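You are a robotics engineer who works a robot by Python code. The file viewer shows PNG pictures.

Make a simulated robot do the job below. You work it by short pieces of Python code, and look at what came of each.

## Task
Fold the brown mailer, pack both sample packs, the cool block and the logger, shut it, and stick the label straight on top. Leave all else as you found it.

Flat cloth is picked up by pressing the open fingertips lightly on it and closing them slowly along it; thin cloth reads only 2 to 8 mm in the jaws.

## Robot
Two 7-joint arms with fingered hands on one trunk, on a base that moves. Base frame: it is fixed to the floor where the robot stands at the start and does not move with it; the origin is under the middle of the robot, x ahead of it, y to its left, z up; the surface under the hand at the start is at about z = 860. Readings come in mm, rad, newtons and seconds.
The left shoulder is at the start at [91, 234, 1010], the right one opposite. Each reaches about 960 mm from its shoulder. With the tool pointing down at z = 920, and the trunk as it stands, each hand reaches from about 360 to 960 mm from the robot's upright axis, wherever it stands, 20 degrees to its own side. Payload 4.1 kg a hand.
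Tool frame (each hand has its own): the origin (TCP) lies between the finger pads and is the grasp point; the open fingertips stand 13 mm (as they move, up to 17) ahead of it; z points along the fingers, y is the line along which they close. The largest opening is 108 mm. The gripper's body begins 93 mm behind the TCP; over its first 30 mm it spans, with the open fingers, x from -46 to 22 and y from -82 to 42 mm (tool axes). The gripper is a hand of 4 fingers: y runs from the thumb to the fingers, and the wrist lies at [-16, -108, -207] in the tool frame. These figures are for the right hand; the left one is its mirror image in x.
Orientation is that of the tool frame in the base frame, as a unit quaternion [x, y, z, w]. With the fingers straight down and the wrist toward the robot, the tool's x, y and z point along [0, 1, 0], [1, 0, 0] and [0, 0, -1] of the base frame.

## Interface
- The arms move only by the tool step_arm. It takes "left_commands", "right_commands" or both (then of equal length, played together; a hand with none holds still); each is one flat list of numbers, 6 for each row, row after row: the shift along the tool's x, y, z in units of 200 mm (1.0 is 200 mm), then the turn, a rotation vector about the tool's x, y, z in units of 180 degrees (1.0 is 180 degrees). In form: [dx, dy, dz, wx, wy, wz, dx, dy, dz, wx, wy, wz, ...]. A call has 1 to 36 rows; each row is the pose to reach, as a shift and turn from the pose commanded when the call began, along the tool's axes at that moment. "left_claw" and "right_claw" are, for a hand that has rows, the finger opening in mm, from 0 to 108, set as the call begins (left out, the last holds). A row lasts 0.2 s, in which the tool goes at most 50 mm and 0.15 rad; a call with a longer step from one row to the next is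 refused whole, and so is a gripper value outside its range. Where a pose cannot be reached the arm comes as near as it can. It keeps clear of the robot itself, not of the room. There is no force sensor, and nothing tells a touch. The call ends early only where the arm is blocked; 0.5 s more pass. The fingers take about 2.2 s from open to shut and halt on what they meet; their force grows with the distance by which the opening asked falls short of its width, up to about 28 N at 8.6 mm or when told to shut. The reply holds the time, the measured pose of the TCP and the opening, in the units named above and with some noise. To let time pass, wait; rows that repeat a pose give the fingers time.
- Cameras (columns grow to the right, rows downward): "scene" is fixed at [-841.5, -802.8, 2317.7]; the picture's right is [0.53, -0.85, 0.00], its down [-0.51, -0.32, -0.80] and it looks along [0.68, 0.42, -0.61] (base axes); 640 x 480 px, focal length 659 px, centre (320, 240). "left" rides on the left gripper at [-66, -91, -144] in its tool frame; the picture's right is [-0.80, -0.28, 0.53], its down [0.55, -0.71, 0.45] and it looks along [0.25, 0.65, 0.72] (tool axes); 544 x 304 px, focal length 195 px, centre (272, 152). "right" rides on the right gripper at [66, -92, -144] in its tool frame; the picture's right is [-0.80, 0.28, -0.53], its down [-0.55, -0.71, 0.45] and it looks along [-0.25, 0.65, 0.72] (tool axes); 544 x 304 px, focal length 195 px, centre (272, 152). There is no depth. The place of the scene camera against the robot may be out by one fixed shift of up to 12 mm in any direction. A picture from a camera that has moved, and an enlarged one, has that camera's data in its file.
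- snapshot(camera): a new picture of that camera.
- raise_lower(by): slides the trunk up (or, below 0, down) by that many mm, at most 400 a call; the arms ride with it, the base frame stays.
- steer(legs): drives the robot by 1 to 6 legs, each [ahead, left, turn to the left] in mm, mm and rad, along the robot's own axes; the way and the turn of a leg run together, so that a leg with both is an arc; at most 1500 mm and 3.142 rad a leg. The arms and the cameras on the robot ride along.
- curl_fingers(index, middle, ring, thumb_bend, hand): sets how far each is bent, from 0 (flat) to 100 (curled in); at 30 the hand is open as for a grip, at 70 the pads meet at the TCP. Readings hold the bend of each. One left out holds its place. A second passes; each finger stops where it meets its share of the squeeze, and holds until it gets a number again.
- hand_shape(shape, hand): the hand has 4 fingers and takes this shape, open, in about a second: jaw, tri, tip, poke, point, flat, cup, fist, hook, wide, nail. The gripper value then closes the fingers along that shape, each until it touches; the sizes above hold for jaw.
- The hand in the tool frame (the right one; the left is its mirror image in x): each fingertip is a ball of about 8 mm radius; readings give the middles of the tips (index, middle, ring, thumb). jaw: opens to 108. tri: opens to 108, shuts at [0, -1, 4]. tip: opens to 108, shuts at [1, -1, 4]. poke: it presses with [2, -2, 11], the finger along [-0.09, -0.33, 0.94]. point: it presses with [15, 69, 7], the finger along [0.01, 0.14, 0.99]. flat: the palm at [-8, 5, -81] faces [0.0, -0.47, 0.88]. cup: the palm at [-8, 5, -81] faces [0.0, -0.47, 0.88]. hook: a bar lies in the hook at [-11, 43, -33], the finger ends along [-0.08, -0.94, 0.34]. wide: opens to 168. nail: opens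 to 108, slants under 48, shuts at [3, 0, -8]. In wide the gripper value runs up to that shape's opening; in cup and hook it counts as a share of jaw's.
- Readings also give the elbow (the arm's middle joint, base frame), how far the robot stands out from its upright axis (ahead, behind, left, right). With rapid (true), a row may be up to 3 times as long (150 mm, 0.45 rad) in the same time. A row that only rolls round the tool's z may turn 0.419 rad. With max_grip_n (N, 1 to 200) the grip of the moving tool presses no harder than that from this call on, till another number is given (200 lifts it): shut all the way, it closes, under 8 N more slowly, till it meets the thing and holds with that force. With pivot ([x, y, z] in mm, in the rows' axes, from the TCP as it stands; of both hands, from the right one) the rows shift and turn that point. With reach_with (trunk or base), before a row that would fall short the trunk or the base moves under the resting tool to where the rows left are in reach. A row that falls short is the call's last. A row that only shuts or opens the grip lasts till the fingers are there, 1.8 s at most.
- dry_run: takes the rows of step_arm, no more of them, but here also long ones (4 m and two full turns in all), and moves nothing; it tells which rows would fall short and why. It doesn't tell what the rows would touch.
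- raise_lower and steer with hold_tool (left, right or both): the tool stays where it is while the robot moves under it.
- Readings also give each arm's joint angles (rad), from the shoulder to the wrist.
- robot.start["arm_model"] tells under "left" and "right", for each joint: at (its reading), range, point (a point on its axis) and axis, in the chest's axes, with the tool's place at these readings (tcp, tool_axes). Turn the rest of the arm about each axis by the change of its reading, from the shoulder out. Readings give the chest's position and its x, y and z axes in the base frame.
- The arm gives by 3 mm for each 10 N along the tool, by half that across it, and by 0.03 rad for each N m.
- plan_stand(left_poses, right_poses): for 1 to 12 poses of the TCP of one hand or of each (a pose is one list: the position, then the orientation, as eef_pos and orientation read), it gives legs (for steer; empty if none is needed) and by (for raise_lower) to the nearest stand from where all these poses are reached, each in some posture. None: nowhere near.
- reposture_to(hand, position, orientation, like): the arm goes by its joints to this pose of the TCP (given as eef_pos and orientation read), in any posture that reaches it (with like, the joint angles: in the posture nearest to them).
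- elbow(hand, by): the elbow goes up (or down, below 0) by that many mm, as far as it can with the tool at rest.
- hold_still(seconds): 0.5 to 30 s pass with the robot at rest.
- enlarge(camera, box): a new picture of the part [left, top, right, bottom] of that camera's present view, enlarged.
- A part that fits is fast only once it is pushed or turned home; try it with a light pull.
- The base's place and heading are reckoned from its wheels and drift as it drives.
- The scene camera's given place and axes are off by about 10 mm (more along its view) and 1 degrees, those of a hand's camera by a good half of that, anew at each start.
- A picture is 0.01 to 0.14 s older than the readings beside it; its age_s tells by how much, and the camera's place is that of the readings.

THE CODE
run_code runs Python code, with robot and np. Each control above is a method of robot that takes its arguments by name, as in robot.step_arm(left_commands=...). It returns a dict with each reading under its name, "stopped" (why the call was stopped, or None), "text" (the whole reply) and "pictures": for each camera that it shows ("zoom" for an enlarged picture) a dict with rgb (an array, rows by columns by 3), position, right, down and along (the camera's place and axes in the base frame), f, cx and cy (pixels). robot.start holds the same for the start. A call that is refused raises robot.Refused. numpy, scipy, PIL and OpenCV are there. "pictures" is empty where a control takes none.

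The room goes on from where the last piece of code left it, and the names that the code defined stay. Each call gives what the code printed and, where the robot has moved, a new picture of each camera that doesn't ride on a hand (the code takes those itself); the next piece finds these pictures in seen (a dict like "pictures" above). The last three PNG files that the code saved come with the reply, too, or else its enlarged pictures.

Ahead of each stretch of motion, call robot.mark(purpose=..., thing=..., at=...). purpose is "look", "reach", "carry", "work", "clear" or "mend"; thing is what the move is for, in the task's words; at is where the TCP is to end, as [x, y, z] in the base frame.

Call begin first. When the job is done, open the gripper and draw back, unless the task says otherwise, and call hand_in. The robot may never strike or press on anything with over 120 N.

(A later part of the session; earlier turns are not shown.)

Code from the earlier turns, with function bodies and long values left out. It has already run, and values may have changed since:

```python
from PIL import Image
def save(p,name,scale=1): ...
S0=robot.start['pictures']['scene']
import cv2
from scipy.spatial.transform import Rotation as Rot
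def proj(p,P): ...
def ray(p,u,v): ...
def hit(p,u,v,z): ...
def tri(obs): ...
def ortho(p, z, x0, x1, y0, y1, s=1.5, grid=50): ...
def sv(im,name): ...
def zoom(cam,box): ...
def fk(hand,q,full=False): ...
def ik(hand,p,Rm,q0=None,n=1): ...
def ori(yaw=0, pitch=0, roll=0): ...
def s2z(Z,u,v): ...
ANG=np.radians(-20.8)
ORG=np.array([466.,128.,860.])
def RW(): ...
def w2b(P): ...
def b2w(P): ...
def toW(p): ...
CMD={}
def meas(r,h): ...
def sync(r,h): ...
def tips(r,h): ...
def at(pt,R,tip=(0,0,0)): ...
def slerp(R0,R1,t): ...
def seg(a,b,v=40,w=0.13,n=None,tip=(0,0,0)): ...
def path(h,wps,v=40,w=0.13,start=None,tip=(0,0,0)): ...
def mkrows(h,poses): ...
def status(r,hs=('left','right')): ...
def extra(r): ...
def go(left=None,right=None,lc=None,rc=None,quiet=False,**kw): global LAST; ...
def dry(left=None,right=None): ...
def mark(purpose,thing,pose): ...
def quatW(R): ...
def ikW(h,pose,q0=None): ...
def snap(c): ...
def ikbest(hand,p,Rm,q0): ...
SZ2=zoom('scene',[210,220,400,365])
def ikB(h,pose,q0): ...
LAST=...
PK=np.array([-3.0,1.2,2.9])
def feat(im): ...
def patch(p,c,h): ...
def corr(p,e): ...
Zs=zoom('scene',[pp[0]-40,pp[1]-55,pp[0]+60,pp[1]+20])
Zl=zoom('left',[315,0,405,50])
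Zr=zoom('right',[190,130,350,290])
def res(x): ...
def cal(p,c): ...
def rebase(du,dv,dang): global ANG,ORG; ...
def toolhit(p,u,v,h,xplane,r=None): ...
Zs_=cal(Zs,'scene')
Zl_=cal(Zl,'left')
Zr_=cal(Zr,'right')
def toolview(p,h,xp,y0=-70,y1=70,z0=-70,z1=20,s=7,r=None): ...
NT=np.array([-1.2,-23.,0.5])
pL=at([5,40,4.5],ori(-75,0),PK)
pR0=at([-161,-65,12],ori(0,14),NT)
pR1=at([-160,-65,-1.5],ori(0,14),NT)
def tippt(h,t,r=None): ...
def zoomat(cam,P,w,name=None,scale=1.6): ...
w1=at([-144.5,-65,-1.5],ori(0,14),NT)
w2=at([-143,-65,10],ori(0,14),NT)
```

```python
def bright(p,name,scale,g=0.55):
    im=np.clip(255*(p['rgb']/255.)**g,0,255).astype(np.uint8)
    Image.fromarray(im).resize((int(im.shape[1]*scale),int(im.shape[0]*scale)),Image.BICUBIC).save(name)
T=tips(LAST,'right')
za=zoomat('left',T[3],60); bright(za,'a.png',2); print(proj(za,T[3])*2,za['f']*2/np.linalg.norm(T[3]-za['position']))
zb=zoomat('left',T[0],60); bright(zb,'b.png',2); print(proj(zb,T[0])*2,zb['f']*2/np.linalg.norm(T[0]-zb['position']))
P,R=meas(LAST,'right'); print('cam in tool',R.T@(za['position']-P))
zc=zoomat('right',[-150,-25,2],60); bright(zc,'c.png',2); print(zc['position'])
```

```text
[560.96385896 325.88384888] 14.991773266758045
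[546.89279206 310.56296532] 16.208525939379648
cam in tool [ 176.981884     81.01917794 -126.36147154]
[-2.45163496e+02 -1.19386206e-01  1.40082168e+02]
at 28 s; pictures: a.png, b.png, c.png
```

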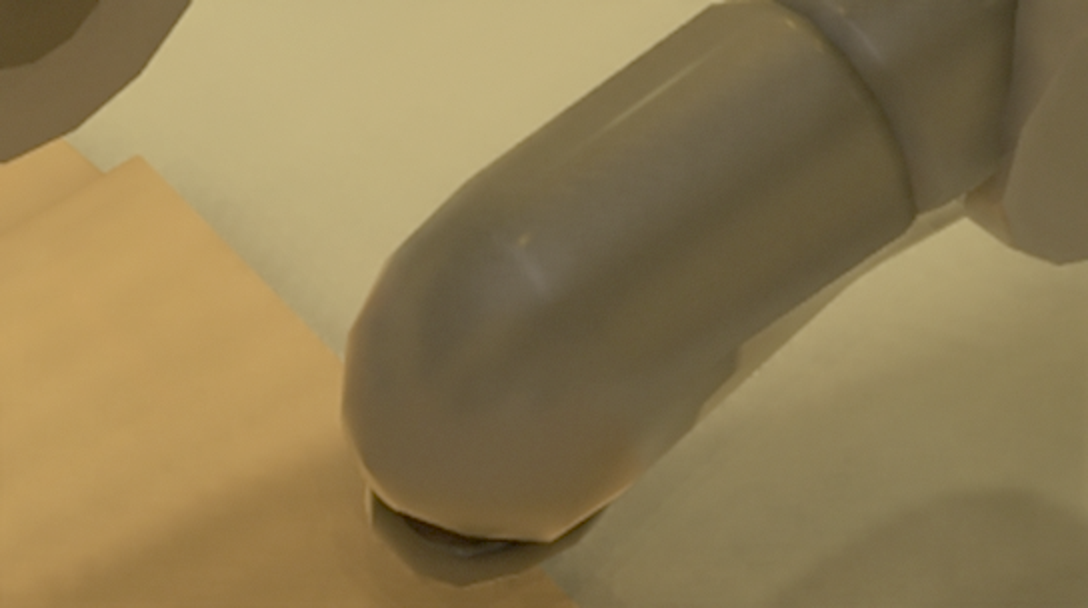

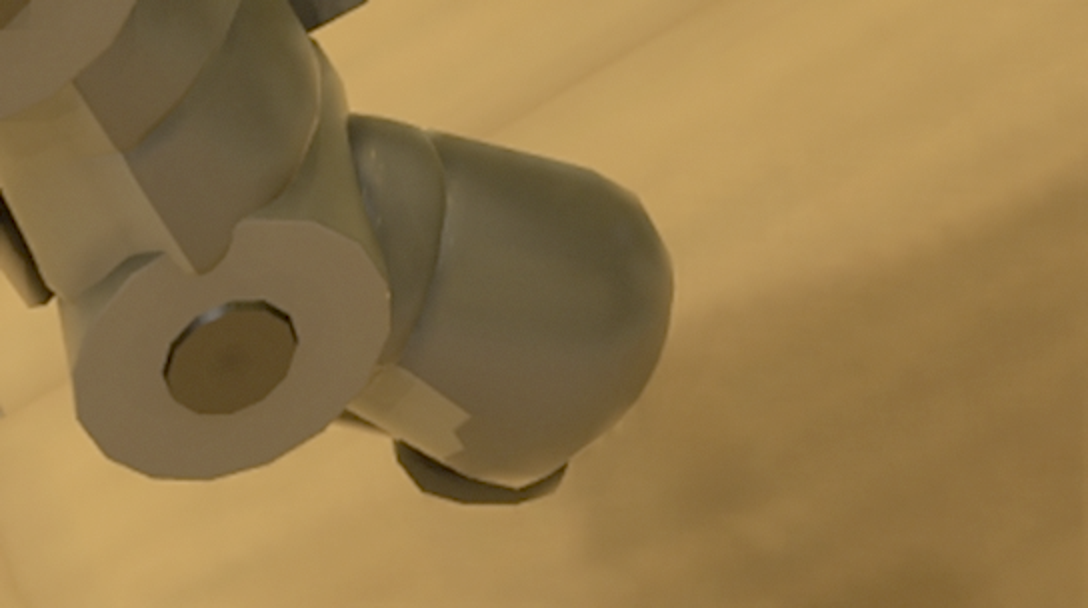

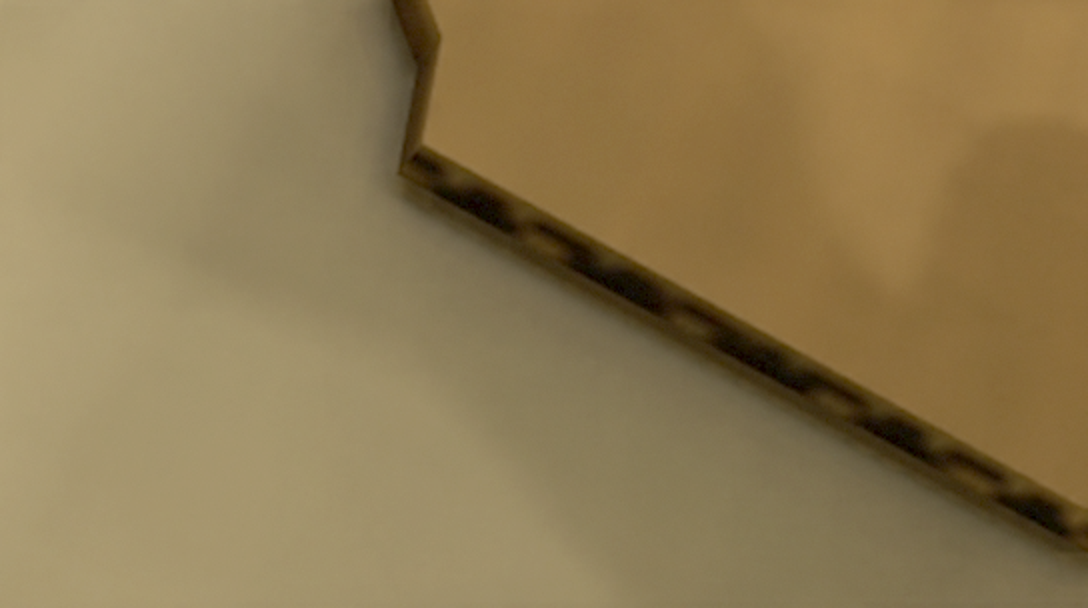

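```python
def Rx(a): return Rot.from_euler('x',a,degrees=True).as_matrix()
def Ry(a): return Rot.from_euler('y',a,degrees=True).as_matrix()
def Rz(a): return Rot.from_euler('z',a,degrees=True).as_matrix()
def hinge(T,p,R):
    M=np.eye(4); M[:3,:3]=R; M[:3,3]=np.asarray(p)-R@np.asarray(p); return T@M
BOX=dict(u=0.,v=0.,a=0.,tilt=0.,f=0,b=0,lid=0,tuck=0,eFR=0,eFL=0,eBR=0,eBL=0,sR=0,sL=0,iR=0,iL=0,dR=0,dL=0)
ZH=1.5
def panels(B=None,**kw):
    B=dict(B or BOX); B.update(kw)
    T=np.eye(4); T[:3,:3]=Rz(B['a']); T[:3,3]=[B['u'],B['v'],0]
    T=hinge(np.eye(4),[-176,0,0],Ry(-B['tilt']))@T
    o={}
    def add(n,T_,pts): o[n]=(T_,np.array([[p[0],p[1],ZH] for p in pts]))
    add('base',T,[(-76,-116.5),(76,-116.5),(76,116.5),(-76,116.5)])
    for i,(su,sv_) in enumerate([(1,1),(1,-1),(-1,1),(-1,-1)]): add('slot%d'%i,T,[(su*25,sv_*108.5),(su*56,sv_*108.5),(su*56,sv_*113.5),(su*25,sv_*113.5)])
    Tf=hinge(T,[-76,0,ZH],Ry(B['f'])); add('f',Tf,[(-76,-115),(-151,-115),(-151,-11),(-141,0),(-151,11),(-151,115),(-76,115)])
    Tb=hinge(T,[76,0,ZH],Ry(-B['b'])); add('b',Tb,[(76,-115),(151,-115),(151,115),(76,115)])
    Tl=hinge(Tb,[151,0,ZH],Ry(-B['lid'])); add('lid',Tl,[(151,-107),(301,-107),(301,107),(151,107)])
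    Tt=hinge(Tl,[301,0,ZH],Ry(-B['tuck'])); add('tuck',Tt,[(301,-102),(350,-102),(364,-96),(370,-82),(370,82),(364,96),(350,102),(301,102)])
    for s,n in((1,'L'),(-1,'R')):
        for su,Tw,m in((-1,Tf,'F'),(1,Tb,'B')):
            add('e'+m+n,hinge(Tw,[0,s*114,ZH],Rx(s*B['e'+m+n])),[(su*79,s*114),(su*79,s*182),(su*84,s*186.5),(su*133,s*186.5),(su*145,s*163),(su*149,s*114)])
        add('d'+n,hinge(Tl,[0,s*106,ZH],Rx(s*B['d'+n])),[(153,s*106),(158,s*124),(180,s*147),(217,s*172),(271,s*172),(293,s*106)])
        Ts=hinge(T,[0,s*116.5,ZH],Rx(s*B['s'+n])); add('s'+n,Ts,[(-78,s*116.5),(-78,s*192),(78,s*192),(78,s*116.5)])
        T1=hinge(Ts,[0,s*192,ZH],Rx(s*B['i'+n]/2)); T2=hinge(T1,[0,s*198,ZH],Rx(s*B['i'+n]/2))
        add('i'+n,T2,[(-74,s*198),(-71,s*272),(71,s*272),(74,s*198)])
    return o
def pt(name,u,v,off=0,**kw):
    T=panels(**kw)[name][0]; return (T@np.array([u,v,ZH+off,1]))[:3]
def over(p,name,scale=1.6,g=0.8,only=None,**kw):
    im=np.clip(255*(p['rgb']/255.)**g,0,255).astype(np.uint8)
    im=cv2.resize(im,None,fx=scale,fy=scale,interpolation=cv2.INTER_CUBIC)
    for n,(T,P) in panels(**kw).items():
        if only and n not in only: continue
        X=P@T[:3,:3].T+T[:3,3]
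        if ((X-p['position'])@p['along']).min()<15: continue
        cv2.polylines(im,[(proj(p,X)*scale*8).astype(np.int32)],True,(0,255,255),1,cv2.LINE_AA,3)
    sv(im,name)
zs=zoomat('scene',[0,0,0],170); BOX.update(u=2,v=0,a=1.2); over(zs,'a.png')
def ikchain(h,poses,q0=None,show=True):
    q=np.array(LAST[h+'_joint angles'] if q0 is None else q0); out=[]
    for P in poses:
        q,e,mg=ikB(h,P[:2],q); out.append(q)
        if show: print('  ',P[0].round(),'e%.0f margin %.2f j%d'%(e,mg.min(),mg.argmin()+1),q.round(2))
    return out
TH=np.array([-1.2,-31,-7.])
for yaw in (30,50):
    print(yaw); ikchain('right',[at(pt('f',-76-60,-92,-11,u=-128,f=th),ori(yaw,30-th/125*30),TH) for th in (0,45,90,125)])
ikchain('left',[at([-125,40,5],ori(-75,0),PK)]);
```

```text
30
Traceback (most recent call last):
  File "code23", line 49, in <module>
    print(yaw); ikchain('right',[at(pt('f',-76-60,-92,-11,u=-128,f=th),ori(yaw,30-th/125*30),TH) for th in (0,45,90,125)])
                                    ~~^^^^^^^^^^^^^^^^^^^^^^^^^^^^^^^^
TypeError: pt() got multiple values for argument 'u'
at 28 s; pictures: a.png
```

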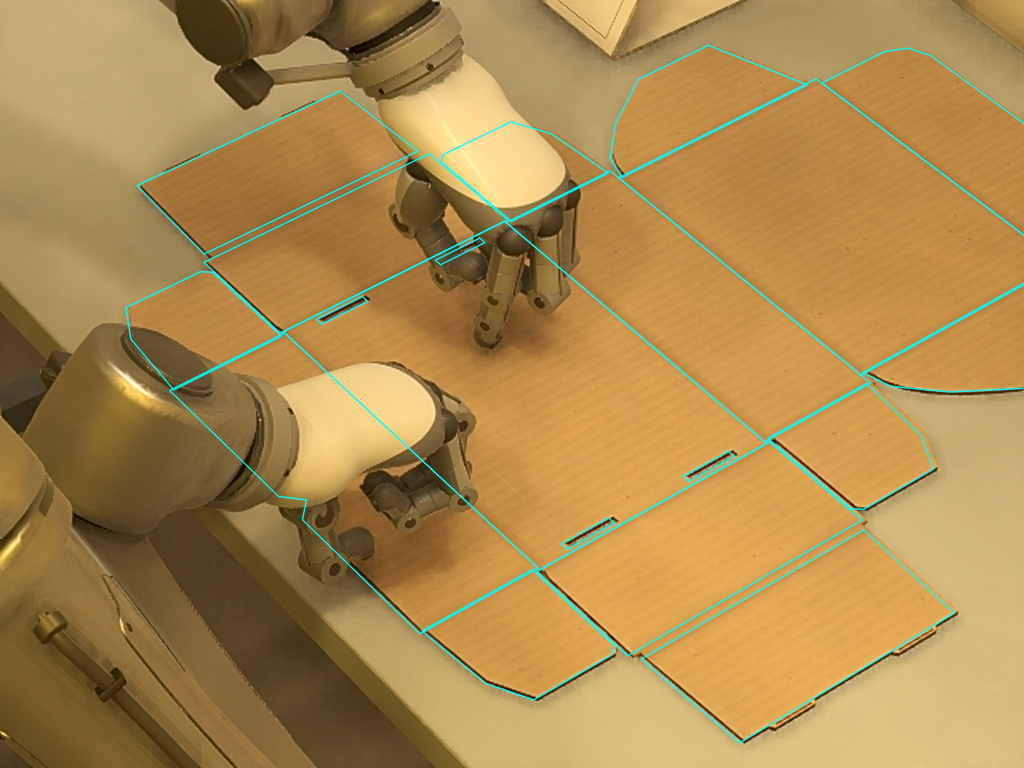

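```python
def pt(name,a_,b_,off=0,**kw):
    T=panels(**kw)[name][0]; return (T@np.array([a_,b_,ZH+off,1]))[:3]
BOX.update(u=3,v=0,a=1.3)
for yaw in (20,40,60):
    print(yaw); ikchain('right',[at(pt('f',-76-60,-92,-11,u=-128,f=th),ori(yaw,30-th/125*30),TH) for th in (0,45,90,125)])
ikchain('left',[at([-125,40,5],ori(-75,0),PK)]);
# table edge
Ze=cal(SZ2,'scene'); sv(ortho(Ze,0,-220,-130,-300,100,3,10),'a.png')
```

```text
20
   [-234.  -84.   -0.] e0 margin 0.40 j4 [ 0.27  0.85 -1.65  2.12 -1.05 -1.18  1.76]
   [-223.  -83.   40.] e0 margin 0.17 j4 [ 0.34  0.85 -1.6   2.34 -0.68 -1.29  1.5 ]
   [-184.  -82.   59.] e0 margin 0.10 j4 [ 0.1   0.61 -1.06  2.42 -0.22 -1.38  0.88]
   [-148.  -81.   50.] e0 margin 0.23 j4 [-0.11 -0.05 -0.54  2.28 -0.16 -1.57  0.05]
40
   [-239.  -75.   -0.] e0 margin 0.42 j4 [ 0.37  0.98 -1.65  2.09 -1.15 -0.78  1.85]
   [-229.  -74.   40.] e0 margin 0.21 j4 [ 0.97  0.92 -2.22  2.3  -0.77 -1.13  1.93]
   [-189.  -73.   59.] e0 margin 0.15 j4 [ 1.21  0.9  -2.23  2.36 -0.39 -1.03  1.89]
   [-154.  -72.   50.] e0 margin 0.22 j4 [ 1.36  0.86 -2.23  2.29 -0.11 -0.89  1.86]
60
   [-248.  -68.   -0.] e0 margin 0.43 j4 [ 0.    0.94 -1.13  2.08 -0.67 -0.1   1.09]
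   [-237.  -67.   40.] e0 margin 0.27 j4 [ 0.79  1.07 -1.91  2.24 -0.79 -0.55  1.66]
   [-198.  -66.   59.] e0 margin 0.24 j4 [ 1.27  0.96 -2.24  2.28 -0.5  -0.64  1.77]
   [-162.  -66.   50.] e0 margin 0.29 j4 [ 1.38  0.89 -2.23  2.22 -0.16 -0.58  1.62]
   [-122.   42.    8.] e0 margin 0.39 j4 [ 0.69  0.78 -1.3   2.12  0.72 -0.85  0.21]
at 28 s; pictures: a.png
```

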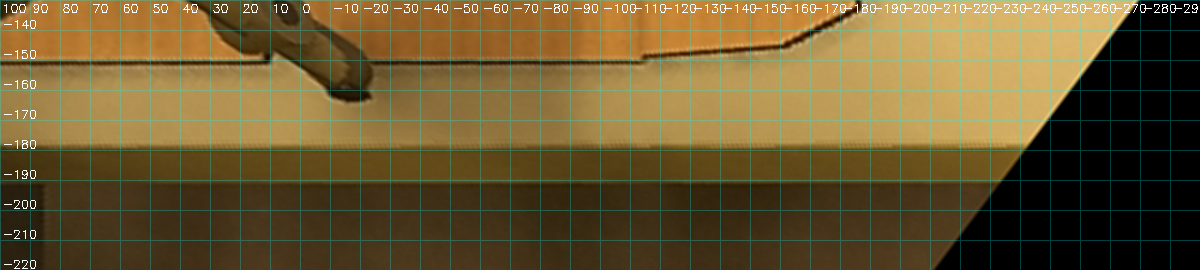

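```python
def ikalt(h,pose,q0,du=0,dz=0):
    return ikB(h,(pose[0]-np.array([du,0,dz]),pose[1]),q0)
FT=np.array([-5,114,-21.])
T2={'f%d'%th:at(pt('f',-136,-92,-11,u=-133,f=th),ori(25,30-th/125*30),TH) for th in (0,60,90,125)}
T2['lid0']=at([45,-100,25],ori(90,10),FT); T2['lid1']=at([-80,-90,100],ori(95,28),FT)
T2['side0']=at([-198,-262,-10],ori(90,30),TH); T2['side1']=at([-133,-125,140],ori(90,10),TH); T2['side2']=(np.array([-133,-110,30.]),ori(90,0))
for du,dz in((0,0),(0,80),(-90,0),(-130,0),(-130,-80)):
    print(du,dz)
    for k,P in T2.items():
        q0=[0.4,0.7,-1.3,2.1,-0.3,-1.4,1.4] if k[0]=='f' else [0.6,0.9,-0.7,1.9,1.4,-1.1,-0.6]
        q,e,mg=ikalt('right',P,q0,du,dz); print('   %-6s e%.0f m %.2f j%d'%(k,e,mg.min(),mg.argmin()+1),q.round(1))
```

```text
0 0
   f0     e0 m 0.39 j4 [ 0.2  0.9 -1.6  2.1 -1.1 -1.   1.7]
   f60    e0 m 0.12 j4 [ 0.6  0.9 -1.8  2.4 -0.6 -1.3  1.6]
   f90    e0 m 0.08 j4 [ 0.7  0.9 -1.7  2.4 -0.3 -1.3  1.5]
   f125   e0 m 0.21 j4 [-0.1 -0.  -0.5  2.3 -0.1 -1.6  0. ]
   lid0   e0 m 0.77 j6 [ 0.6  0.7 -0.6  1.3  1.7 -1.2 -1.3]
   lid1   e0 m 0.73 j6 [ 0.3  0.8 -0.4  1.7  1.9 -1.3 -1.3]
   side0  e0 m 0.59 j4 [-0.   0.9 -0.3  1.9  2.  -1.2 -1.4]
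   side1  e0 m 0.22 j4 [ 0.3  0.6 -0.4  2.3  1.3 -1.5 -0.5]
   side2  e0 m 0.35 j4 [ 0.5  0.8 -0.9  2.2  1.2 -1.1 -0.5]
0 80
   f0     e0 m 0.67 j4 [ 0.3  0.8 -1.7  1.8 -1.2 -1.   2. ]
   f60    e0 m 0.36 j4 [ 0.2  0.8 -1.5  2.2 -0.6 -1.   1.4]
   f90    e0 m 0.31 j4 [ 0.4  0.8 -1.5  2.2 -0.4 -1.1  1.4]
   f125   e0 m 0.35 j4 [ 0.5  0.8 -1.4  2.2 -0.  -1.2  1.2]
   lid0   e0 m 0.79 j6 [ 0.6  0.5 -0.6  1.1  1.6 -1.2 -1.5]
   lid1   e0 m 0.71 j6 [ 0.3  0.7 -0.5  1.5  1.9 -1.3 -1.5]
   side0  e0 m 0.79 j6 [-0.   0.8 -0.4  1.7  1.9 -1.2 -1.6]
   side1  e0 m 0.33 j4 [ 0.4  0.8 -0.7  2.2  1.3 -1.1 -0.6]
   side2  e0 m 0.52 j4 [ 0.4  0.8 -0.9  2.   1.1 -1.  -0.6]
-90 0
   f0     e0 m 0.49 j4 [ 0.3  0.8 -1.4  2.  -0.9 -0.9  1.7]
   f60    e0 m 0.25 j4 [ 0.7  0.9 -1.6  2.3 -0.3 -1.1  1.6]
   f90    e0 m 0.25 j4 [ 0.7  0.9 -1.5  2.3 -0.  -1.1  1.4]
   f125   e0 m 0.35 j4 [ 0.7  0.8 -1.3  2.2  0.3 -1.2  1.1]
   lid0   e0 m 0.59 j4 [ 0.9  0.4 -0.5  0.6  1.6 -1.4 -1.6]
   lid1   e0 m 0.60 j6 [ 0.6  0.6 -0.4  1.3  1.9 -1.4 -1.4]
   side0  e0 m 0.73 j6 [ 0.2  0.8 -0.3  1.7  1.9 -1.3 -1.4]
   side1  e0 m 0.50 j4 [ 0.7  0.8 -0.7  2.   1.5 -1.1 -0.6]
   side2  e0 m 0.63 j4 [ 0.6  0.7 -0.8  1.9  1.3 -1.1 -0.6]
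-130 0
   f0     e0 m 0.55 j4 [ 0.3  0.8 -1.3  2.  -0.8 -0.8  1.7]
   f60    e0 m 0.32 j4 [ 0.6  0.9 -1.4  2.2 -0.2 -1.   1.4]
   f90    e0 m 0.33 j4 [ 0.6  0.8 -1.3  2.2  0.1 -1.1  1.2]
   f125   e0 m 0.45 j4 [ 0.7  0.8 -1.2  2.1  0.4 -1.1  1.1]
   lid0   e19 m 0.33 j4 [ 1.1  0.4 -0.5  0.4  1.6 -1.3 -1.7]
   lid1   e0 m 0.54 j6 [ 0.7  0.6 -0.4  1.1  1.9 -1.5 -1.5]
   side0  e0 m 0.68 j6 [ 0.3  0.7 -0.3  1.5  1.9 -1.3 -1.4]
   side1  e0 m 0.64 j4 [ 0.7  0.8 -0.7  1.9  1.6 -1.2 -0.7]
   side2  e0 m 0.78 j4 [ 0.7  0.7 -0.8  1.7  1.4 -1.2 -0.7]
-130 -80
   f0     e0 m 0.30 j4 [ 0.4  0.9 -1.4  2.2 -0.7 -1.   1.6]
   f60    e0 m 0.15 j4 [ 1.2  1.  -2.   2.4 -0.2 -1.1  1.9]
   f90    e0 m 0.24 j4 [ 0.2 -0.  -0.4  2.3  0.  -1.7  0. ]
   f125   e0 m 0.32 j4 [ 0.6  0.7 -0.9  2.2  0.5 -1.4  0.9]
   lid0   e1 m 0.34 j4 [ 1.1  0.4 -0.5  0.4  1.6 -1.5 -1.6]
   lid1   e0 m 0.55 j6 [ 0.7  0.7 -0.4  1.3  1.9 -1.5 -1.3]
   side0  e0 m 0.70 j6 [ 0.3  0.8 -0.3  1.7  2.  -1.3 -1.3]
   side1  e0 m 0.57 j4 [ 0.8  0.8 -0.6  1.9  1.7 -1.2 -0.6]
   side2  e0 m 0.65 j4 [ 0.8  0.8 -0.8  1.9  1.5 -1.2 -0.6]
at 28 s; pictures: none, as the robot has not moved
```

```python
mark('mend','brown mailer',CMD['left'])
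before={h:meas(LAST,h) for h in CMD}
r=robot.raise_lower(by=80,hold_tool='both'); LAST=r; extra(r); status(r); print(r['chest position'])
```

```text
t 29.6 stopped None
left pos [ 7.6 37.7 15.6] err [-0.  -4.3  8.2] rot [-0.5 -0.2 -0.1] open 0.0 q [ 0.87  0.63 -1.4   1.6   1.11 -0.58 -0.14]
   tips tool [[-2.3, 1.0, 3.5], [10.2, -4.4, -50.9], [27.0, -8.5, -59.9], [-5.7, -3.5, -43.7]] 
   tips W [[5.6, 36.1, 12.1], [16.2, 45.0, 66.5], [31.3, 53.4, 75.4], [1.0, 40.0, 59.3]]
right pos [-123.5  -63.7   17.1] err [-2.7  0.1  1.1] rot [-0.1 -0.   0.2] open 36.0 q [ 0.34  0.56 -1.41  1.91 -0.49 -1.36  1.62]
   tips tool [[2.7, 25.1, -8.2], [-10.0, -3.5, -51.3], [-27.9, -8.3, -60.0], [-1.0, -25.8, -8.7]] 
   tips W [[-101.2, -60.9, 31.1], [-139.3, -73.7, 66.0], [-146.0, -91.6, 73.3], [-150.7, -64.8, 19.3]]
[-71.0, 336.2, 1402.1]
at 30 s; pictures: scene
```

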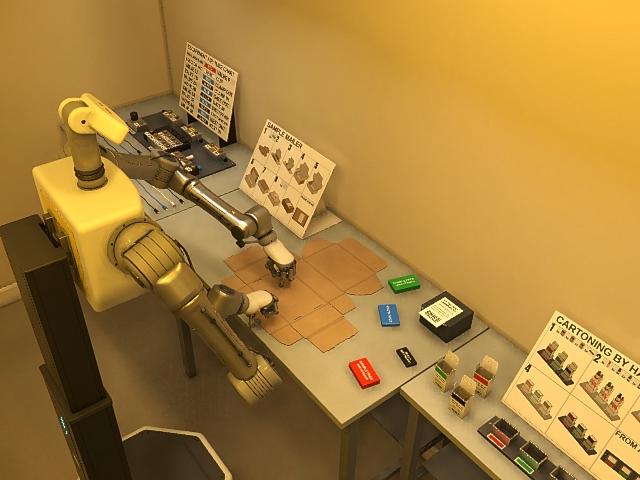

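```python
sync(LAST,'left'); sync(LAST,'right')
p0,Rl=CMD['left']
a=(p0+[0,0,-5.5],Rl); b=(p0+[-138,0,-5.5],Rl)
Lp=seg(CMD['left'],a,n=2)+seg(a,(a[0]+[-8,0,0],Rl),n=1)+seg((a[0]+[-8,0,0],Rl),(b[0]+[8,0,0],Rl),v=16)+[b]
pR=at([-305,-92,18],ori(25,30),TH)
mark('carry','brown mailer',b)
Rp=seg(CMD['right'],pR,n=len(Lp)-1,tip=TH)
dry(Lp,Rp)
r=go(left=Lp,right=Rp,rc=48)
BOX.update(u=-131)
zs=zoomat('scene',[-110,0,0],170); over(zs,'a.png'); over(cal(snap('left'),'left'),'b.png',2); over(cal(snap('right'),'right'),'c.png',2)
```

```text
dry: every row is in reach
left fingertips at the last pose, as now bent (base frame): [[353.0, 209.0, 860.0], [365.0, 213.0, 915.0], [383.0, 216.0, 924.0], [350.0, 215.0, 908.0]]
right fingertips at the last pose, as now bent (base frame): [[197.0, 151.0, 907.0], [152.0, 136.0, 930.0], [145.0, 118.0, 935.0], [153.0, 145.0, 882.0]]
>> left joints allow a turn about the tool's z of: [4.363, -2.094]
>> right joints allow a turn about the tool's z of: [2.443, -4.712]
t 32.7 stopped None
left pos [-127.5   36.6   13. ] err [ 3.  -1.1  2.9] rot [-0.4 -0.4  0.1] open 0.0 q [ 0.59  0.7  -1.35  1.96  0.62 -0.73  0.15]
   tips tool [[-2.8, -0.2, 2.5], [10.2, -4.4, -50.9], [27.0, -8.5, -59.9], [-5.7, -3.5, -43.7]] 
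   tips W [[-130.2, 36.0, 10.5], [-119.2, 44.3, 63.9], [-104.1, 52.7, 72.9], [-134.3, 39.2, 56.6]]
right pos [-277.4  -78.9   28.6] err [ 0.6 -0.8  1.2] rot [0.2 0.2 0.1] open 47.1 q [ 0.17  0.83 -1.65  1.97 -1.23 -1.05  1.88]
   tips tool [[0.6, 30.7, -7.5], [-10.0, -3.5, -51.3], [-27.9, -8.3, -60.0], [-1.8, -31.6, -9.5]] 
   tips W [[-256.9, -68.8, 50.4], [-299.0, -100.3, 71.3], [-299.1, -120.1, 76.4], [-305.8, -94.1, 21.1]]
at 33 s; pictures: scene, a.png, b.png, c.png
```

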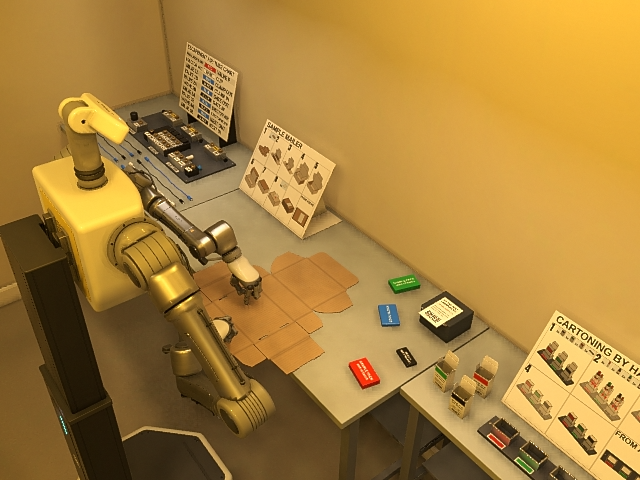

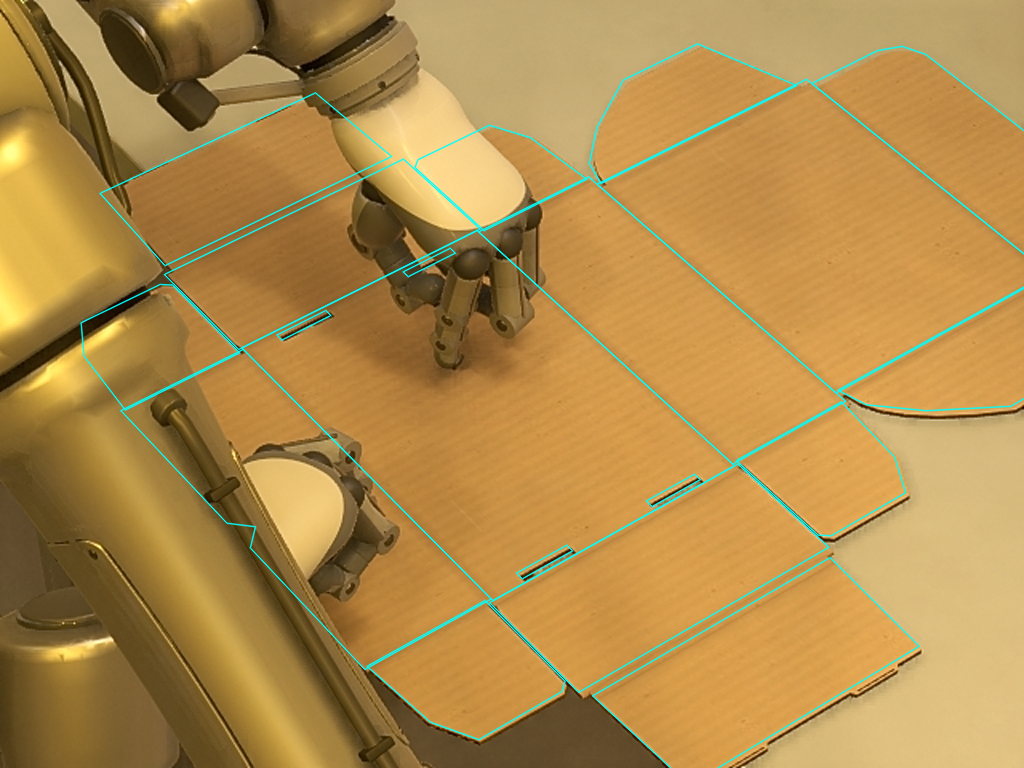

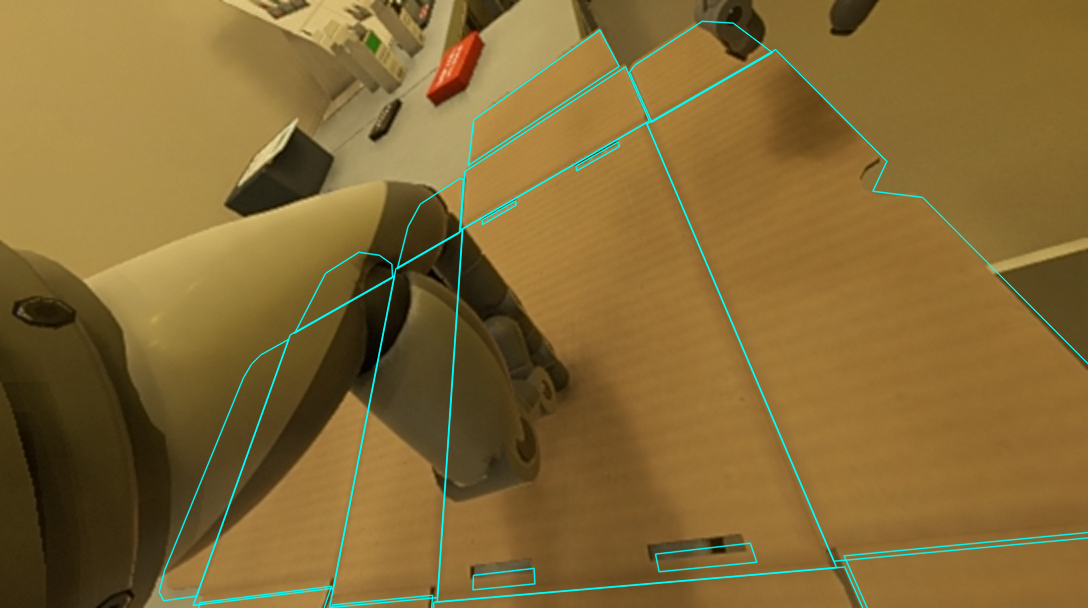

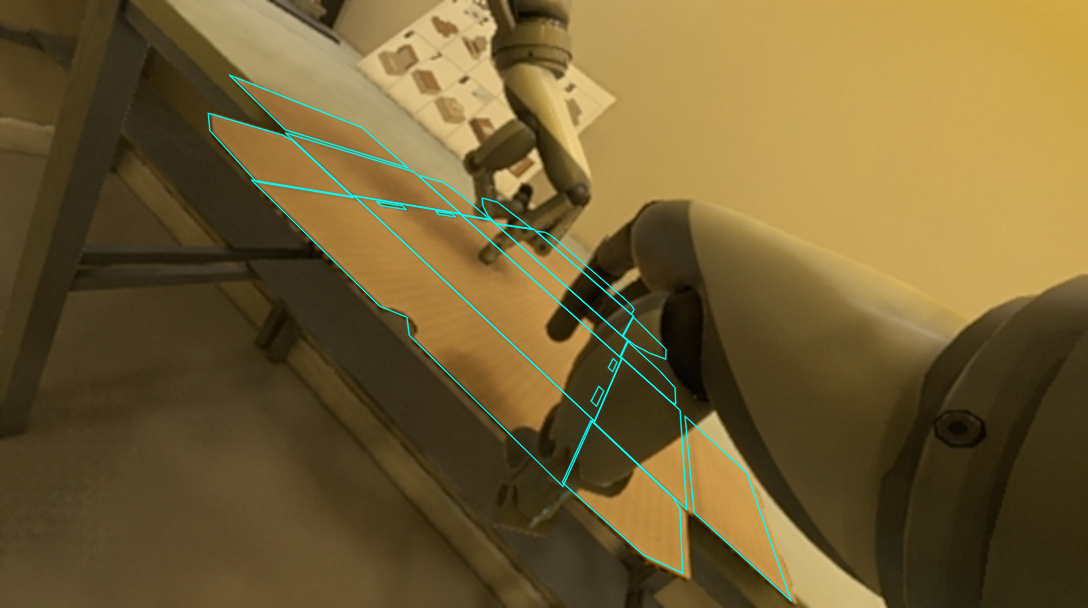

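```python
BOX.update(u=-131,v=-1.5,a=1.0)
TH=np.array([-1.8,-31.6,-9.5])
def fpose(th,rad=60,off=-11,V=-92): return at(pt('f',-76-rad,V,off,f=th),ori(25,32-min(th,125)/125*32),TH)
Lp=[(CMD['left'][0]+[2,0,-2.5],CMD['left'][1])]
Rp=path('right',[at([-301,-92,-13],ori(25,33),TH),fpose(0,60,-14)],v=14,tip=TH)
mark('reach','brown mailer',Rp[-1])
go(left=Lp,right=Rp,quiet=True)
Rp=[fpose(th) for th in np.linspace(5,105,11)]
mark('work','brown mailer',Rp[-1])
r=go(right=Rp); status(r,['left'])
over(cal(snap('left'),'left'),'a.png',2,f=105)
r=go(right=[fpose(th) for th in (95,82,68,55)])
L4=cal(snap('left'),'left'); over(L4,'b.png',2,f=80)
zs=zoomat('scene',[-150,0,0],130); over(zs,'c.png',f=80)
```

```text
>> left joints allow a turn about the tool's z of: [4.363, -2.094]
>> right joints allow a turn about the tool's z of: [2.618, -2.269]
>> right joints allow a turn about the tool's z of: [1.745, -4.712]
t 37.0 stopped None
right pos [-172.6  -78.7   55.8] err [-0.7  0.7  0.1] rot [ 0.2 -0.2 -0.1] open 47.9 q [ 0.55  0.83 -1.6   2.19 -0.25 -1.14  1.45]
   tips tool [[0.6, 30.7, -7.5], [-10.0, -3.5, -51.3], [-27.9, -8.3, -60.0], [-2.5, -31.8, -9.8]] 
   tips W [[-145.8, -65.6, 66.1], [-175.9, -91.3, 106.5], [-173.4, -109.9, 114.7], [-201.1, -94.7, 62.6]]
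t 37.0 stopped None
left pos [-127.5   36.9   13.3] err [ 1.  -0.8  5.7] rot [-0.4 -0.1 -0.1] open 0.0 q [ 0.6   0.7  -1.35  1.95  0.64 -0.72  0.15]
   tips tool [[-2.0, 0.0, 3.4], [10.2, -4.4, -50.9], [27.0, -8.5, -59.9], [-5.7, -3.5, -43.7]] 
   tips W [[-129.4, 36.3, 9.9], [-119.0, 44.6, 64.1], [-103.8, 53.0, 73.1], [-134.1, 39.6, 56.9]]
>> right joints allow a turn about the tool's z of: [2.094, -4.014]
t 38.2 stopped None
right pos [-219.1  -81.    46.1] err [ 0.6 -1.   1.1] rot [-0.2  0.1 -0.1] open 47.1 q [ 0.33  0.84 -1.61  2.12 -0.73 -1.06  1.59]
   tips tool [[0.6, 30.7, -7.5], [-10.0, -3.5, -51.3], [-27.9, -8.3, -60.0], [-1.0, -31.0, -8.3]] 
   tips W [[-194.9, -69.1, 62.6], [-232.1, -97.9, 93.9], [-231.2, -117.2, 100.8], [-247.7, -95.4, 44.6]]
at 38 s; pictures: scene, a.png, b.png, c.png
```

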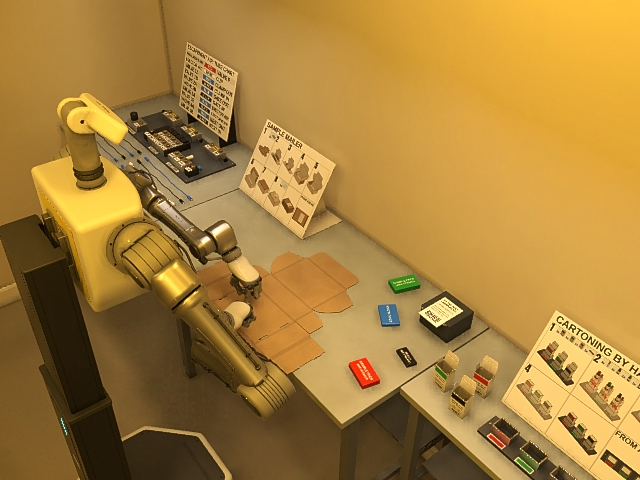

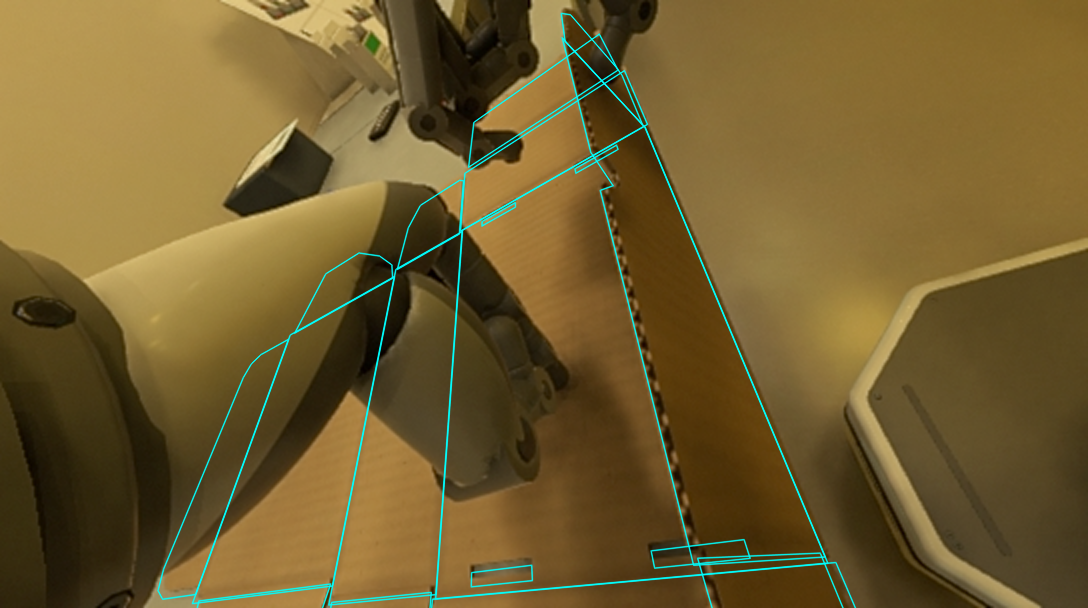

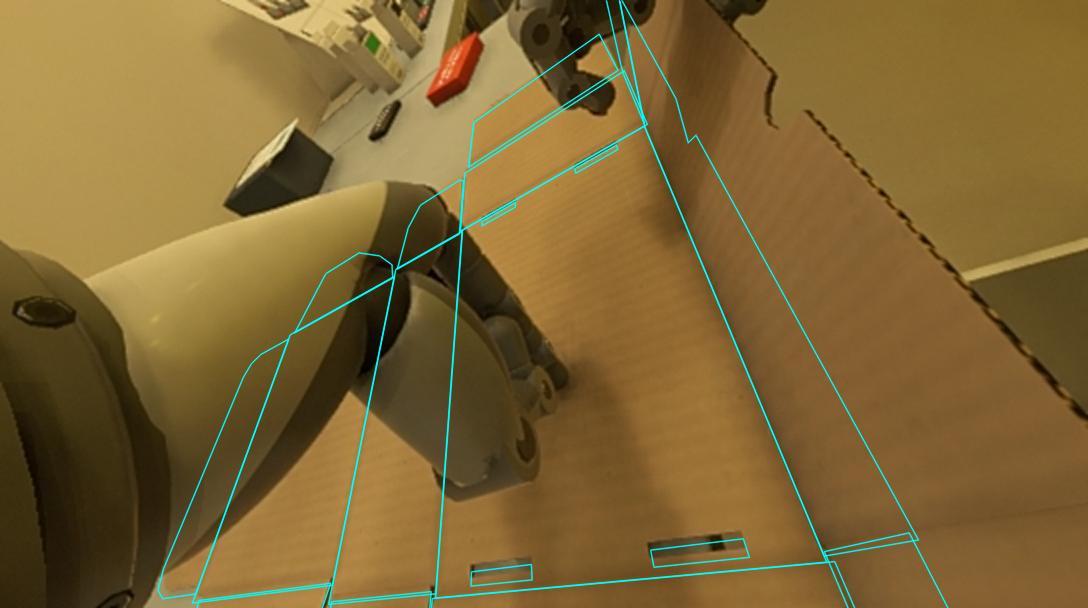

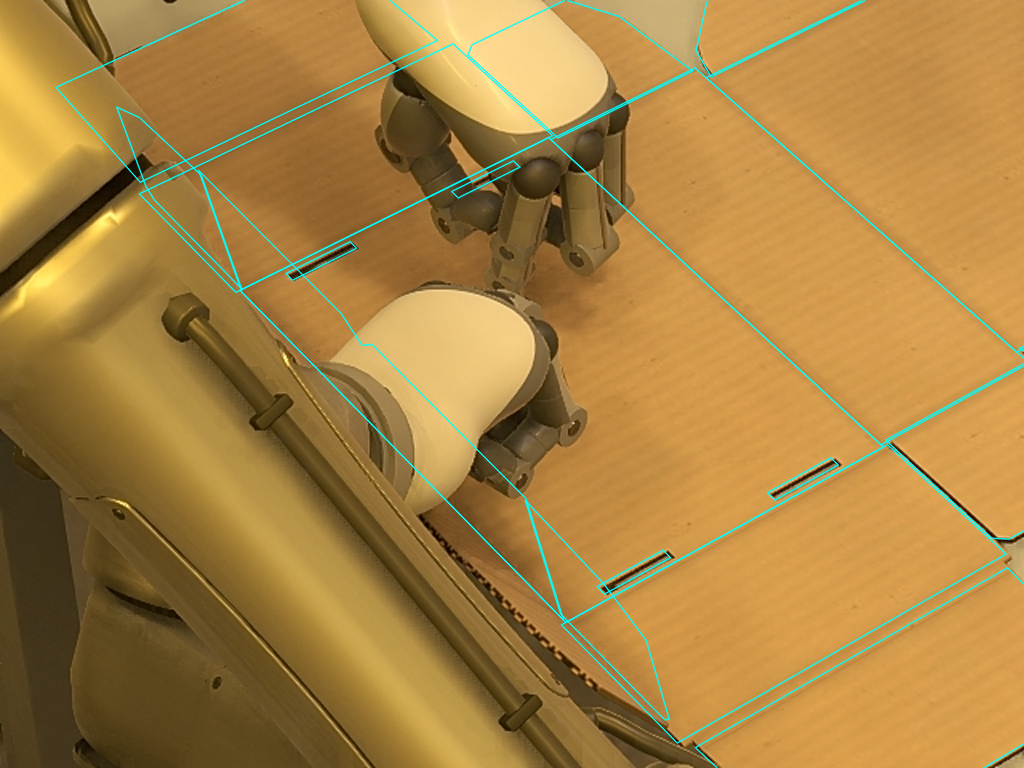

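```python
def fitang(p,name,key,a_,b_,uv,off=0,rng=(-20,185),**kw):
    A=np.arange(rng[0],rng[1],0.5); d=[np.linalg.norm(proj(p,pt(name,a_,b_,off,**{**kw,key:x}))-uv) for x in A]
    i=int(np.argmin(d)); return A[i],round(d[i],1)
print(fitang(L4,'f','f',-151,11.5,np.array([807,111])/2), fitang(L4,'f','f',-151,-11.5,np.array([773,74])/2))
zr=zoomat('right',tips(LAST,'right')[3],120,'a.png',2)
over(cal(snap('right'),'right'),'b.png',2,f=55,only=['f','base','eFL','eFR'])
```

```text
(np.float64(55.5), np.float64(1.6)) (np.float64(56.0), np.float64(1.7))
at 38 s; pictures: a.png, b.png
```

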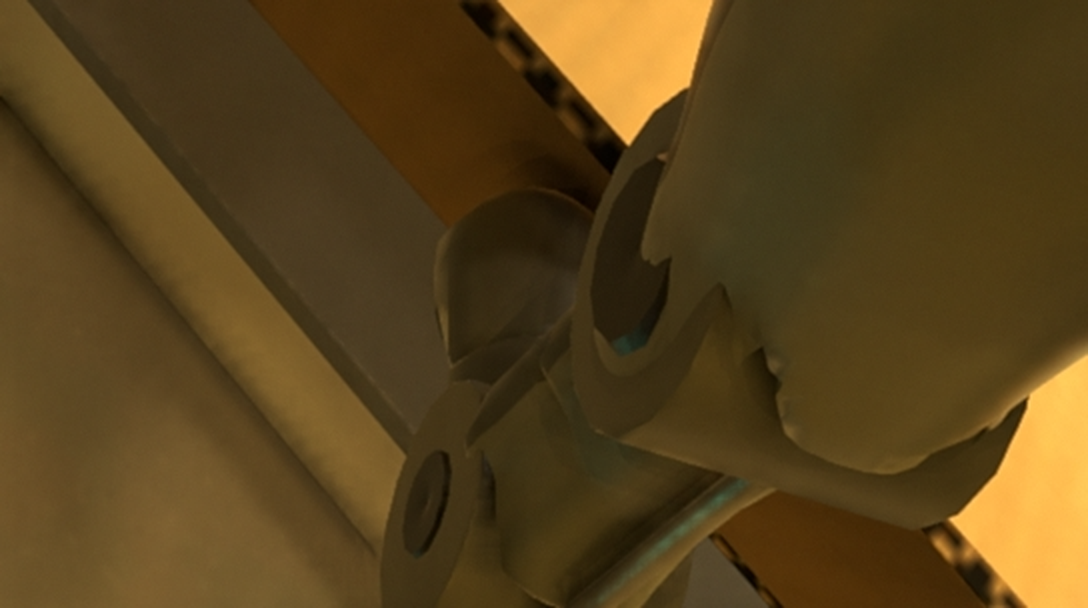

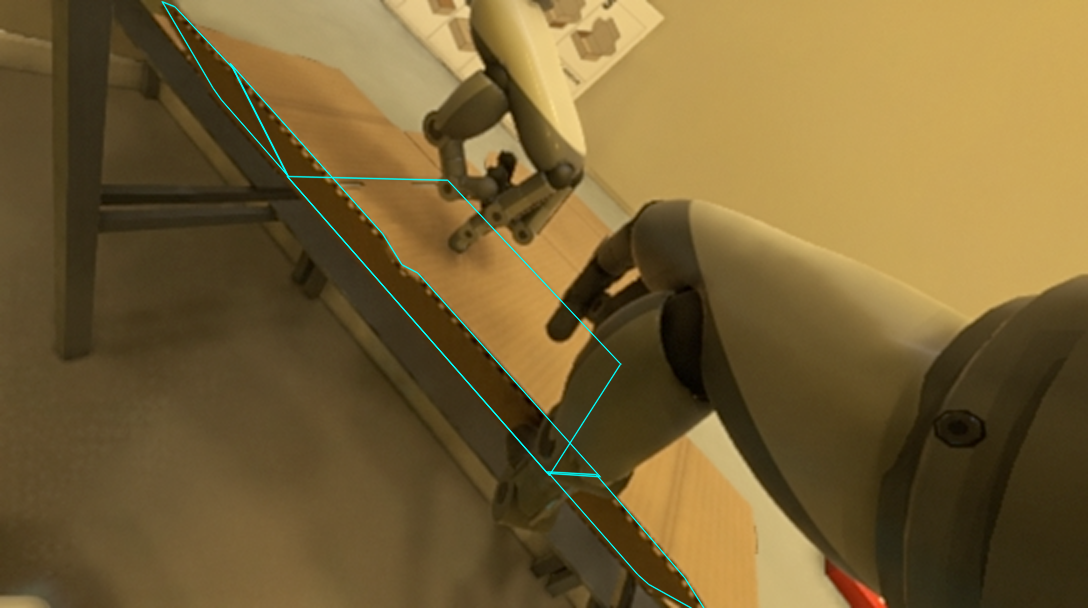

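```python
Rp=[fpose(th) for th in (45,35,27)]
mark('clear','brown mailer',Rp[-1])
r=go(right=Rp)
L4=cal(snap('left'),'left'); over(L4,'b.png',2,f=40,only=['f','base','eFL','eFR'])
over(cal(snap('right'),'right'),'a.png',2,f=40,only=['f','base','eFL','eFR'])
```

```text
>> right joints allow a turn about the tool's z of: [2.443, -3.84]
t 39.3 stopped None
right pos [-235.1  -79.4   24.1] err [-0.1  1.   0.4] rot [-0.3 -0.  -0.3] open 48.0 q [ 0.24  0.83 -1.59  1.99 -1.01 -0.99  1.77]
   tips tool [[0.6, 30.7, -7.5], [-10.0, -3.5, -51.3], [-27.9, -8.3, -60.0], [-1.2, -31.7, -9.2]] 
   tips W [[-213.0, -68.5, 43.9], [-253.6, -98.7, 69.2], [-253.4, -118.3, 75.1], [-264.2, -94.1, 19.0]]
at 39 s; pictures: scene, b.png, a.png
```

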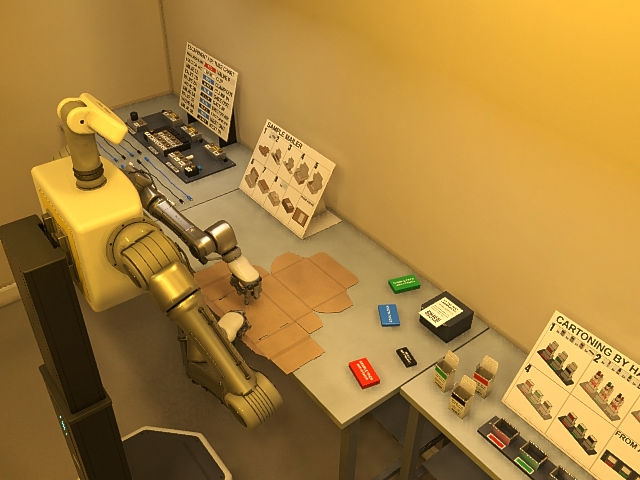

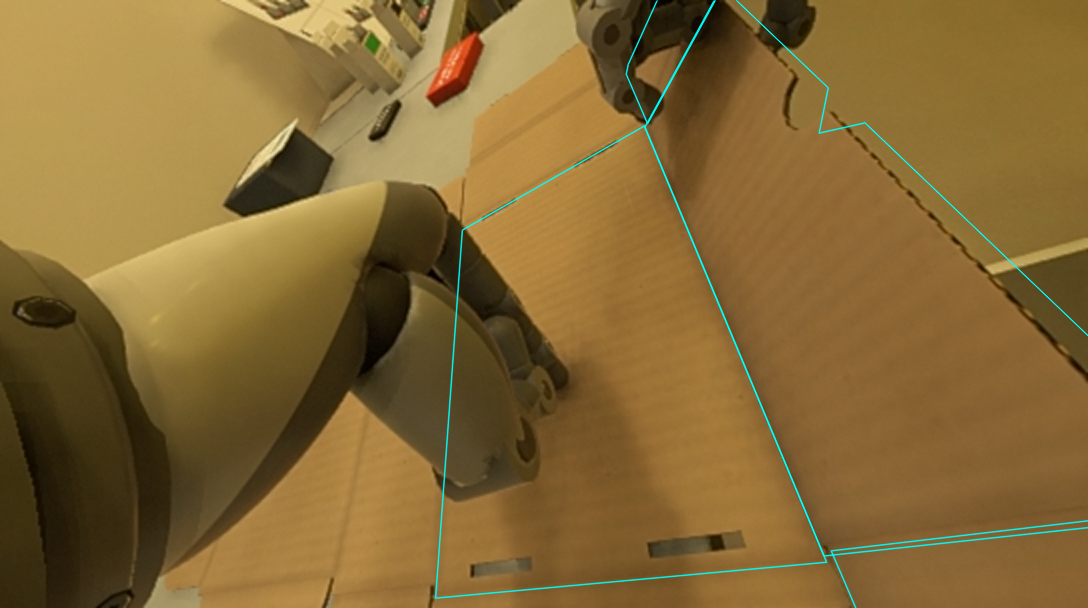

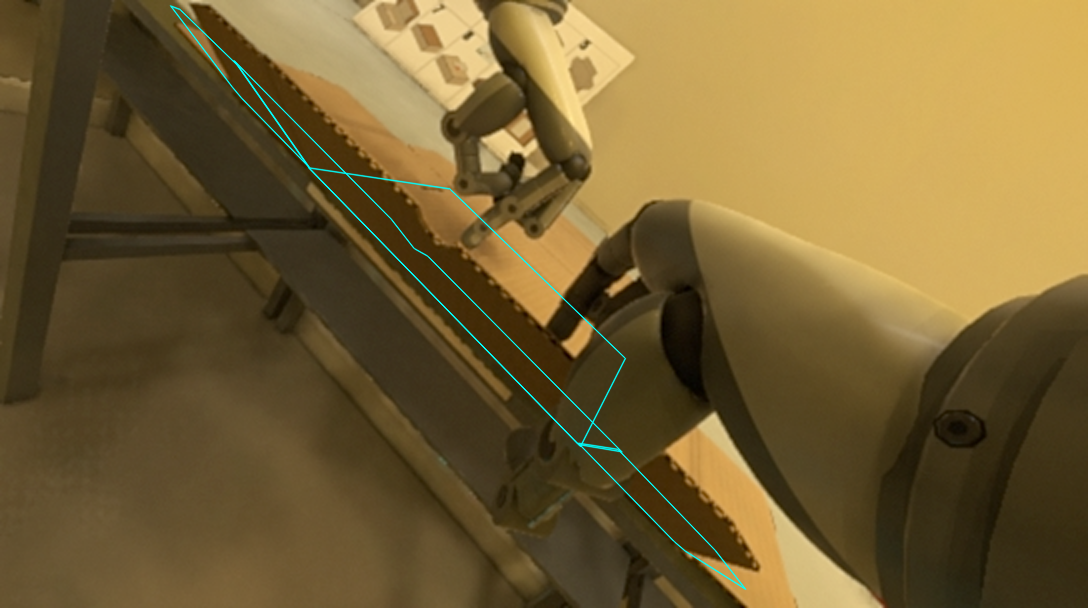

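```python
p0,Rl=CMD['left']
h1=at([-84,45,5],ori(-80,0),PK)
Lp=path('left',[(p0+[4,0,16],Rl),(h1[0]+[-3,0,16],h1[1]),(h1[0]+[0,0,6],h1[1]),h1+(3,)],v=16)
mark('reach','brown mailer',h1)
go(left=Lp,right=[fpose(th) for th in (35,42,48)])
Rp=[fpose(th) for th in np.linspace(58,150,9)]
mark('work','brown mailer',Rp[-1])
r=go(right=Rp)
over(cal(snap('left'),'left'),'a.png',2,f=150,only=['f','base','eFL','eFR'])
r=go(right=[fpose(th,62) for th in (138,124,110,96,82,68)])
L4=cal(snap('left'),'left'); over(L4,'b.png',2,f=90,only=['f','base','eFL','eFR'])
over(cal(snap('right'),'right'),'c.png',2,f=90,only=['f','base','eFL','eFR'])
```

```text
>> left joints allow a turn about the tool's z of: [4.014, -1.92]
>> right joints allow a turn about the tool's z of: [2.269, -4.014]
t 42.1 stopped None
left pos [-82.7  43.5  13.5] err [-1.4 -3.2  5.6] rot [-0.4  0.   0.1] open 0.0 q [ 0.75  0.71 -1.41  1.84  0.89 -0.64 -0.04]
   tips tool [[-3.1, -3.6, 2.2], [10.2, -4.4, -50.9], [27.0, -8.5, -59.9], [-5.7, -3.5, -43.7]] 
   tips W [[-86.3, 46.5, 11.3], [-73.4, 49.9, 64.4], [-57.5, 56.9, 73.3], [-88.9, 46.2, 57.2]]
right pos [-224.   -78.6   39.9] err [ 0.6  1.5 -0.5] rot [ 0.1 -0.3 -0.2] open 48.0 q [ 0.3   0.84 -1.61  2.09 -0.81 -1.04  1.64]
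   tips tool [[0.6, 30.7, -7.5], [-10.0, -3.5, -51.3], [-27.9, -8.3, -60.0], [-1.2, -31.7, -9.2]] 
   tips W [[-200.4, -67.0, 57.5], [-238.8, -96.4, 86.9], [-238.1, -115.8, 93.5], [-253.4, -93.5, 37.7]]
>> right joints allow a turn about the tool's z of: [1.571, -5.934]
t 44.4 stopped None
right pos [-134.5  -77.    35.3] err [-3.4  2.   3.8] rot [-0.1  0.3 -0.4] open 48.0 q [ 0.63  0.79 -1.57  2.08 -0.03 -1.09  1.39]
   tips tool [[0.6, 30.7, -7.5], [-10.0, -3.5, -51.3], [-27.9, -8.3, -60.0], [-1.6, -36.4, -10.4]] 
   tips W [[-106.8, -63.7, 42.6], [-133.2, -87.5, 86.6], [-130.1, -105.7, 95.3], [-166.8, -93.7, 45.9]]
>> right joints allow a turn about the tool's z of: [1.92, -4.189]
t 46.7 stopped None
right pos [-208.1  -80.3   54.9] err [ 1.6 -0.4  1.3] rot [-0.2 -0.2 -0. ] open 47.7 q [ 0.38  0.84 -1.6   2.17 -0.6  -1.1   1.52]
   tips tool [[0.6, 30.7, -7.5], [-10.0, -3.5, -51.3], [-27.9, -8.3, -60.0], [-2.3, -32.6, -9.4]] 
   tips W [[-183.2, -67.9, 69.9], [-218.9, -96.0, 103.7], [-217.5, -115.1, 111.0], [-237.9, -96.7, 55.7]]
at 47 s; pictures: scene, a.png, b.png, c.png
```

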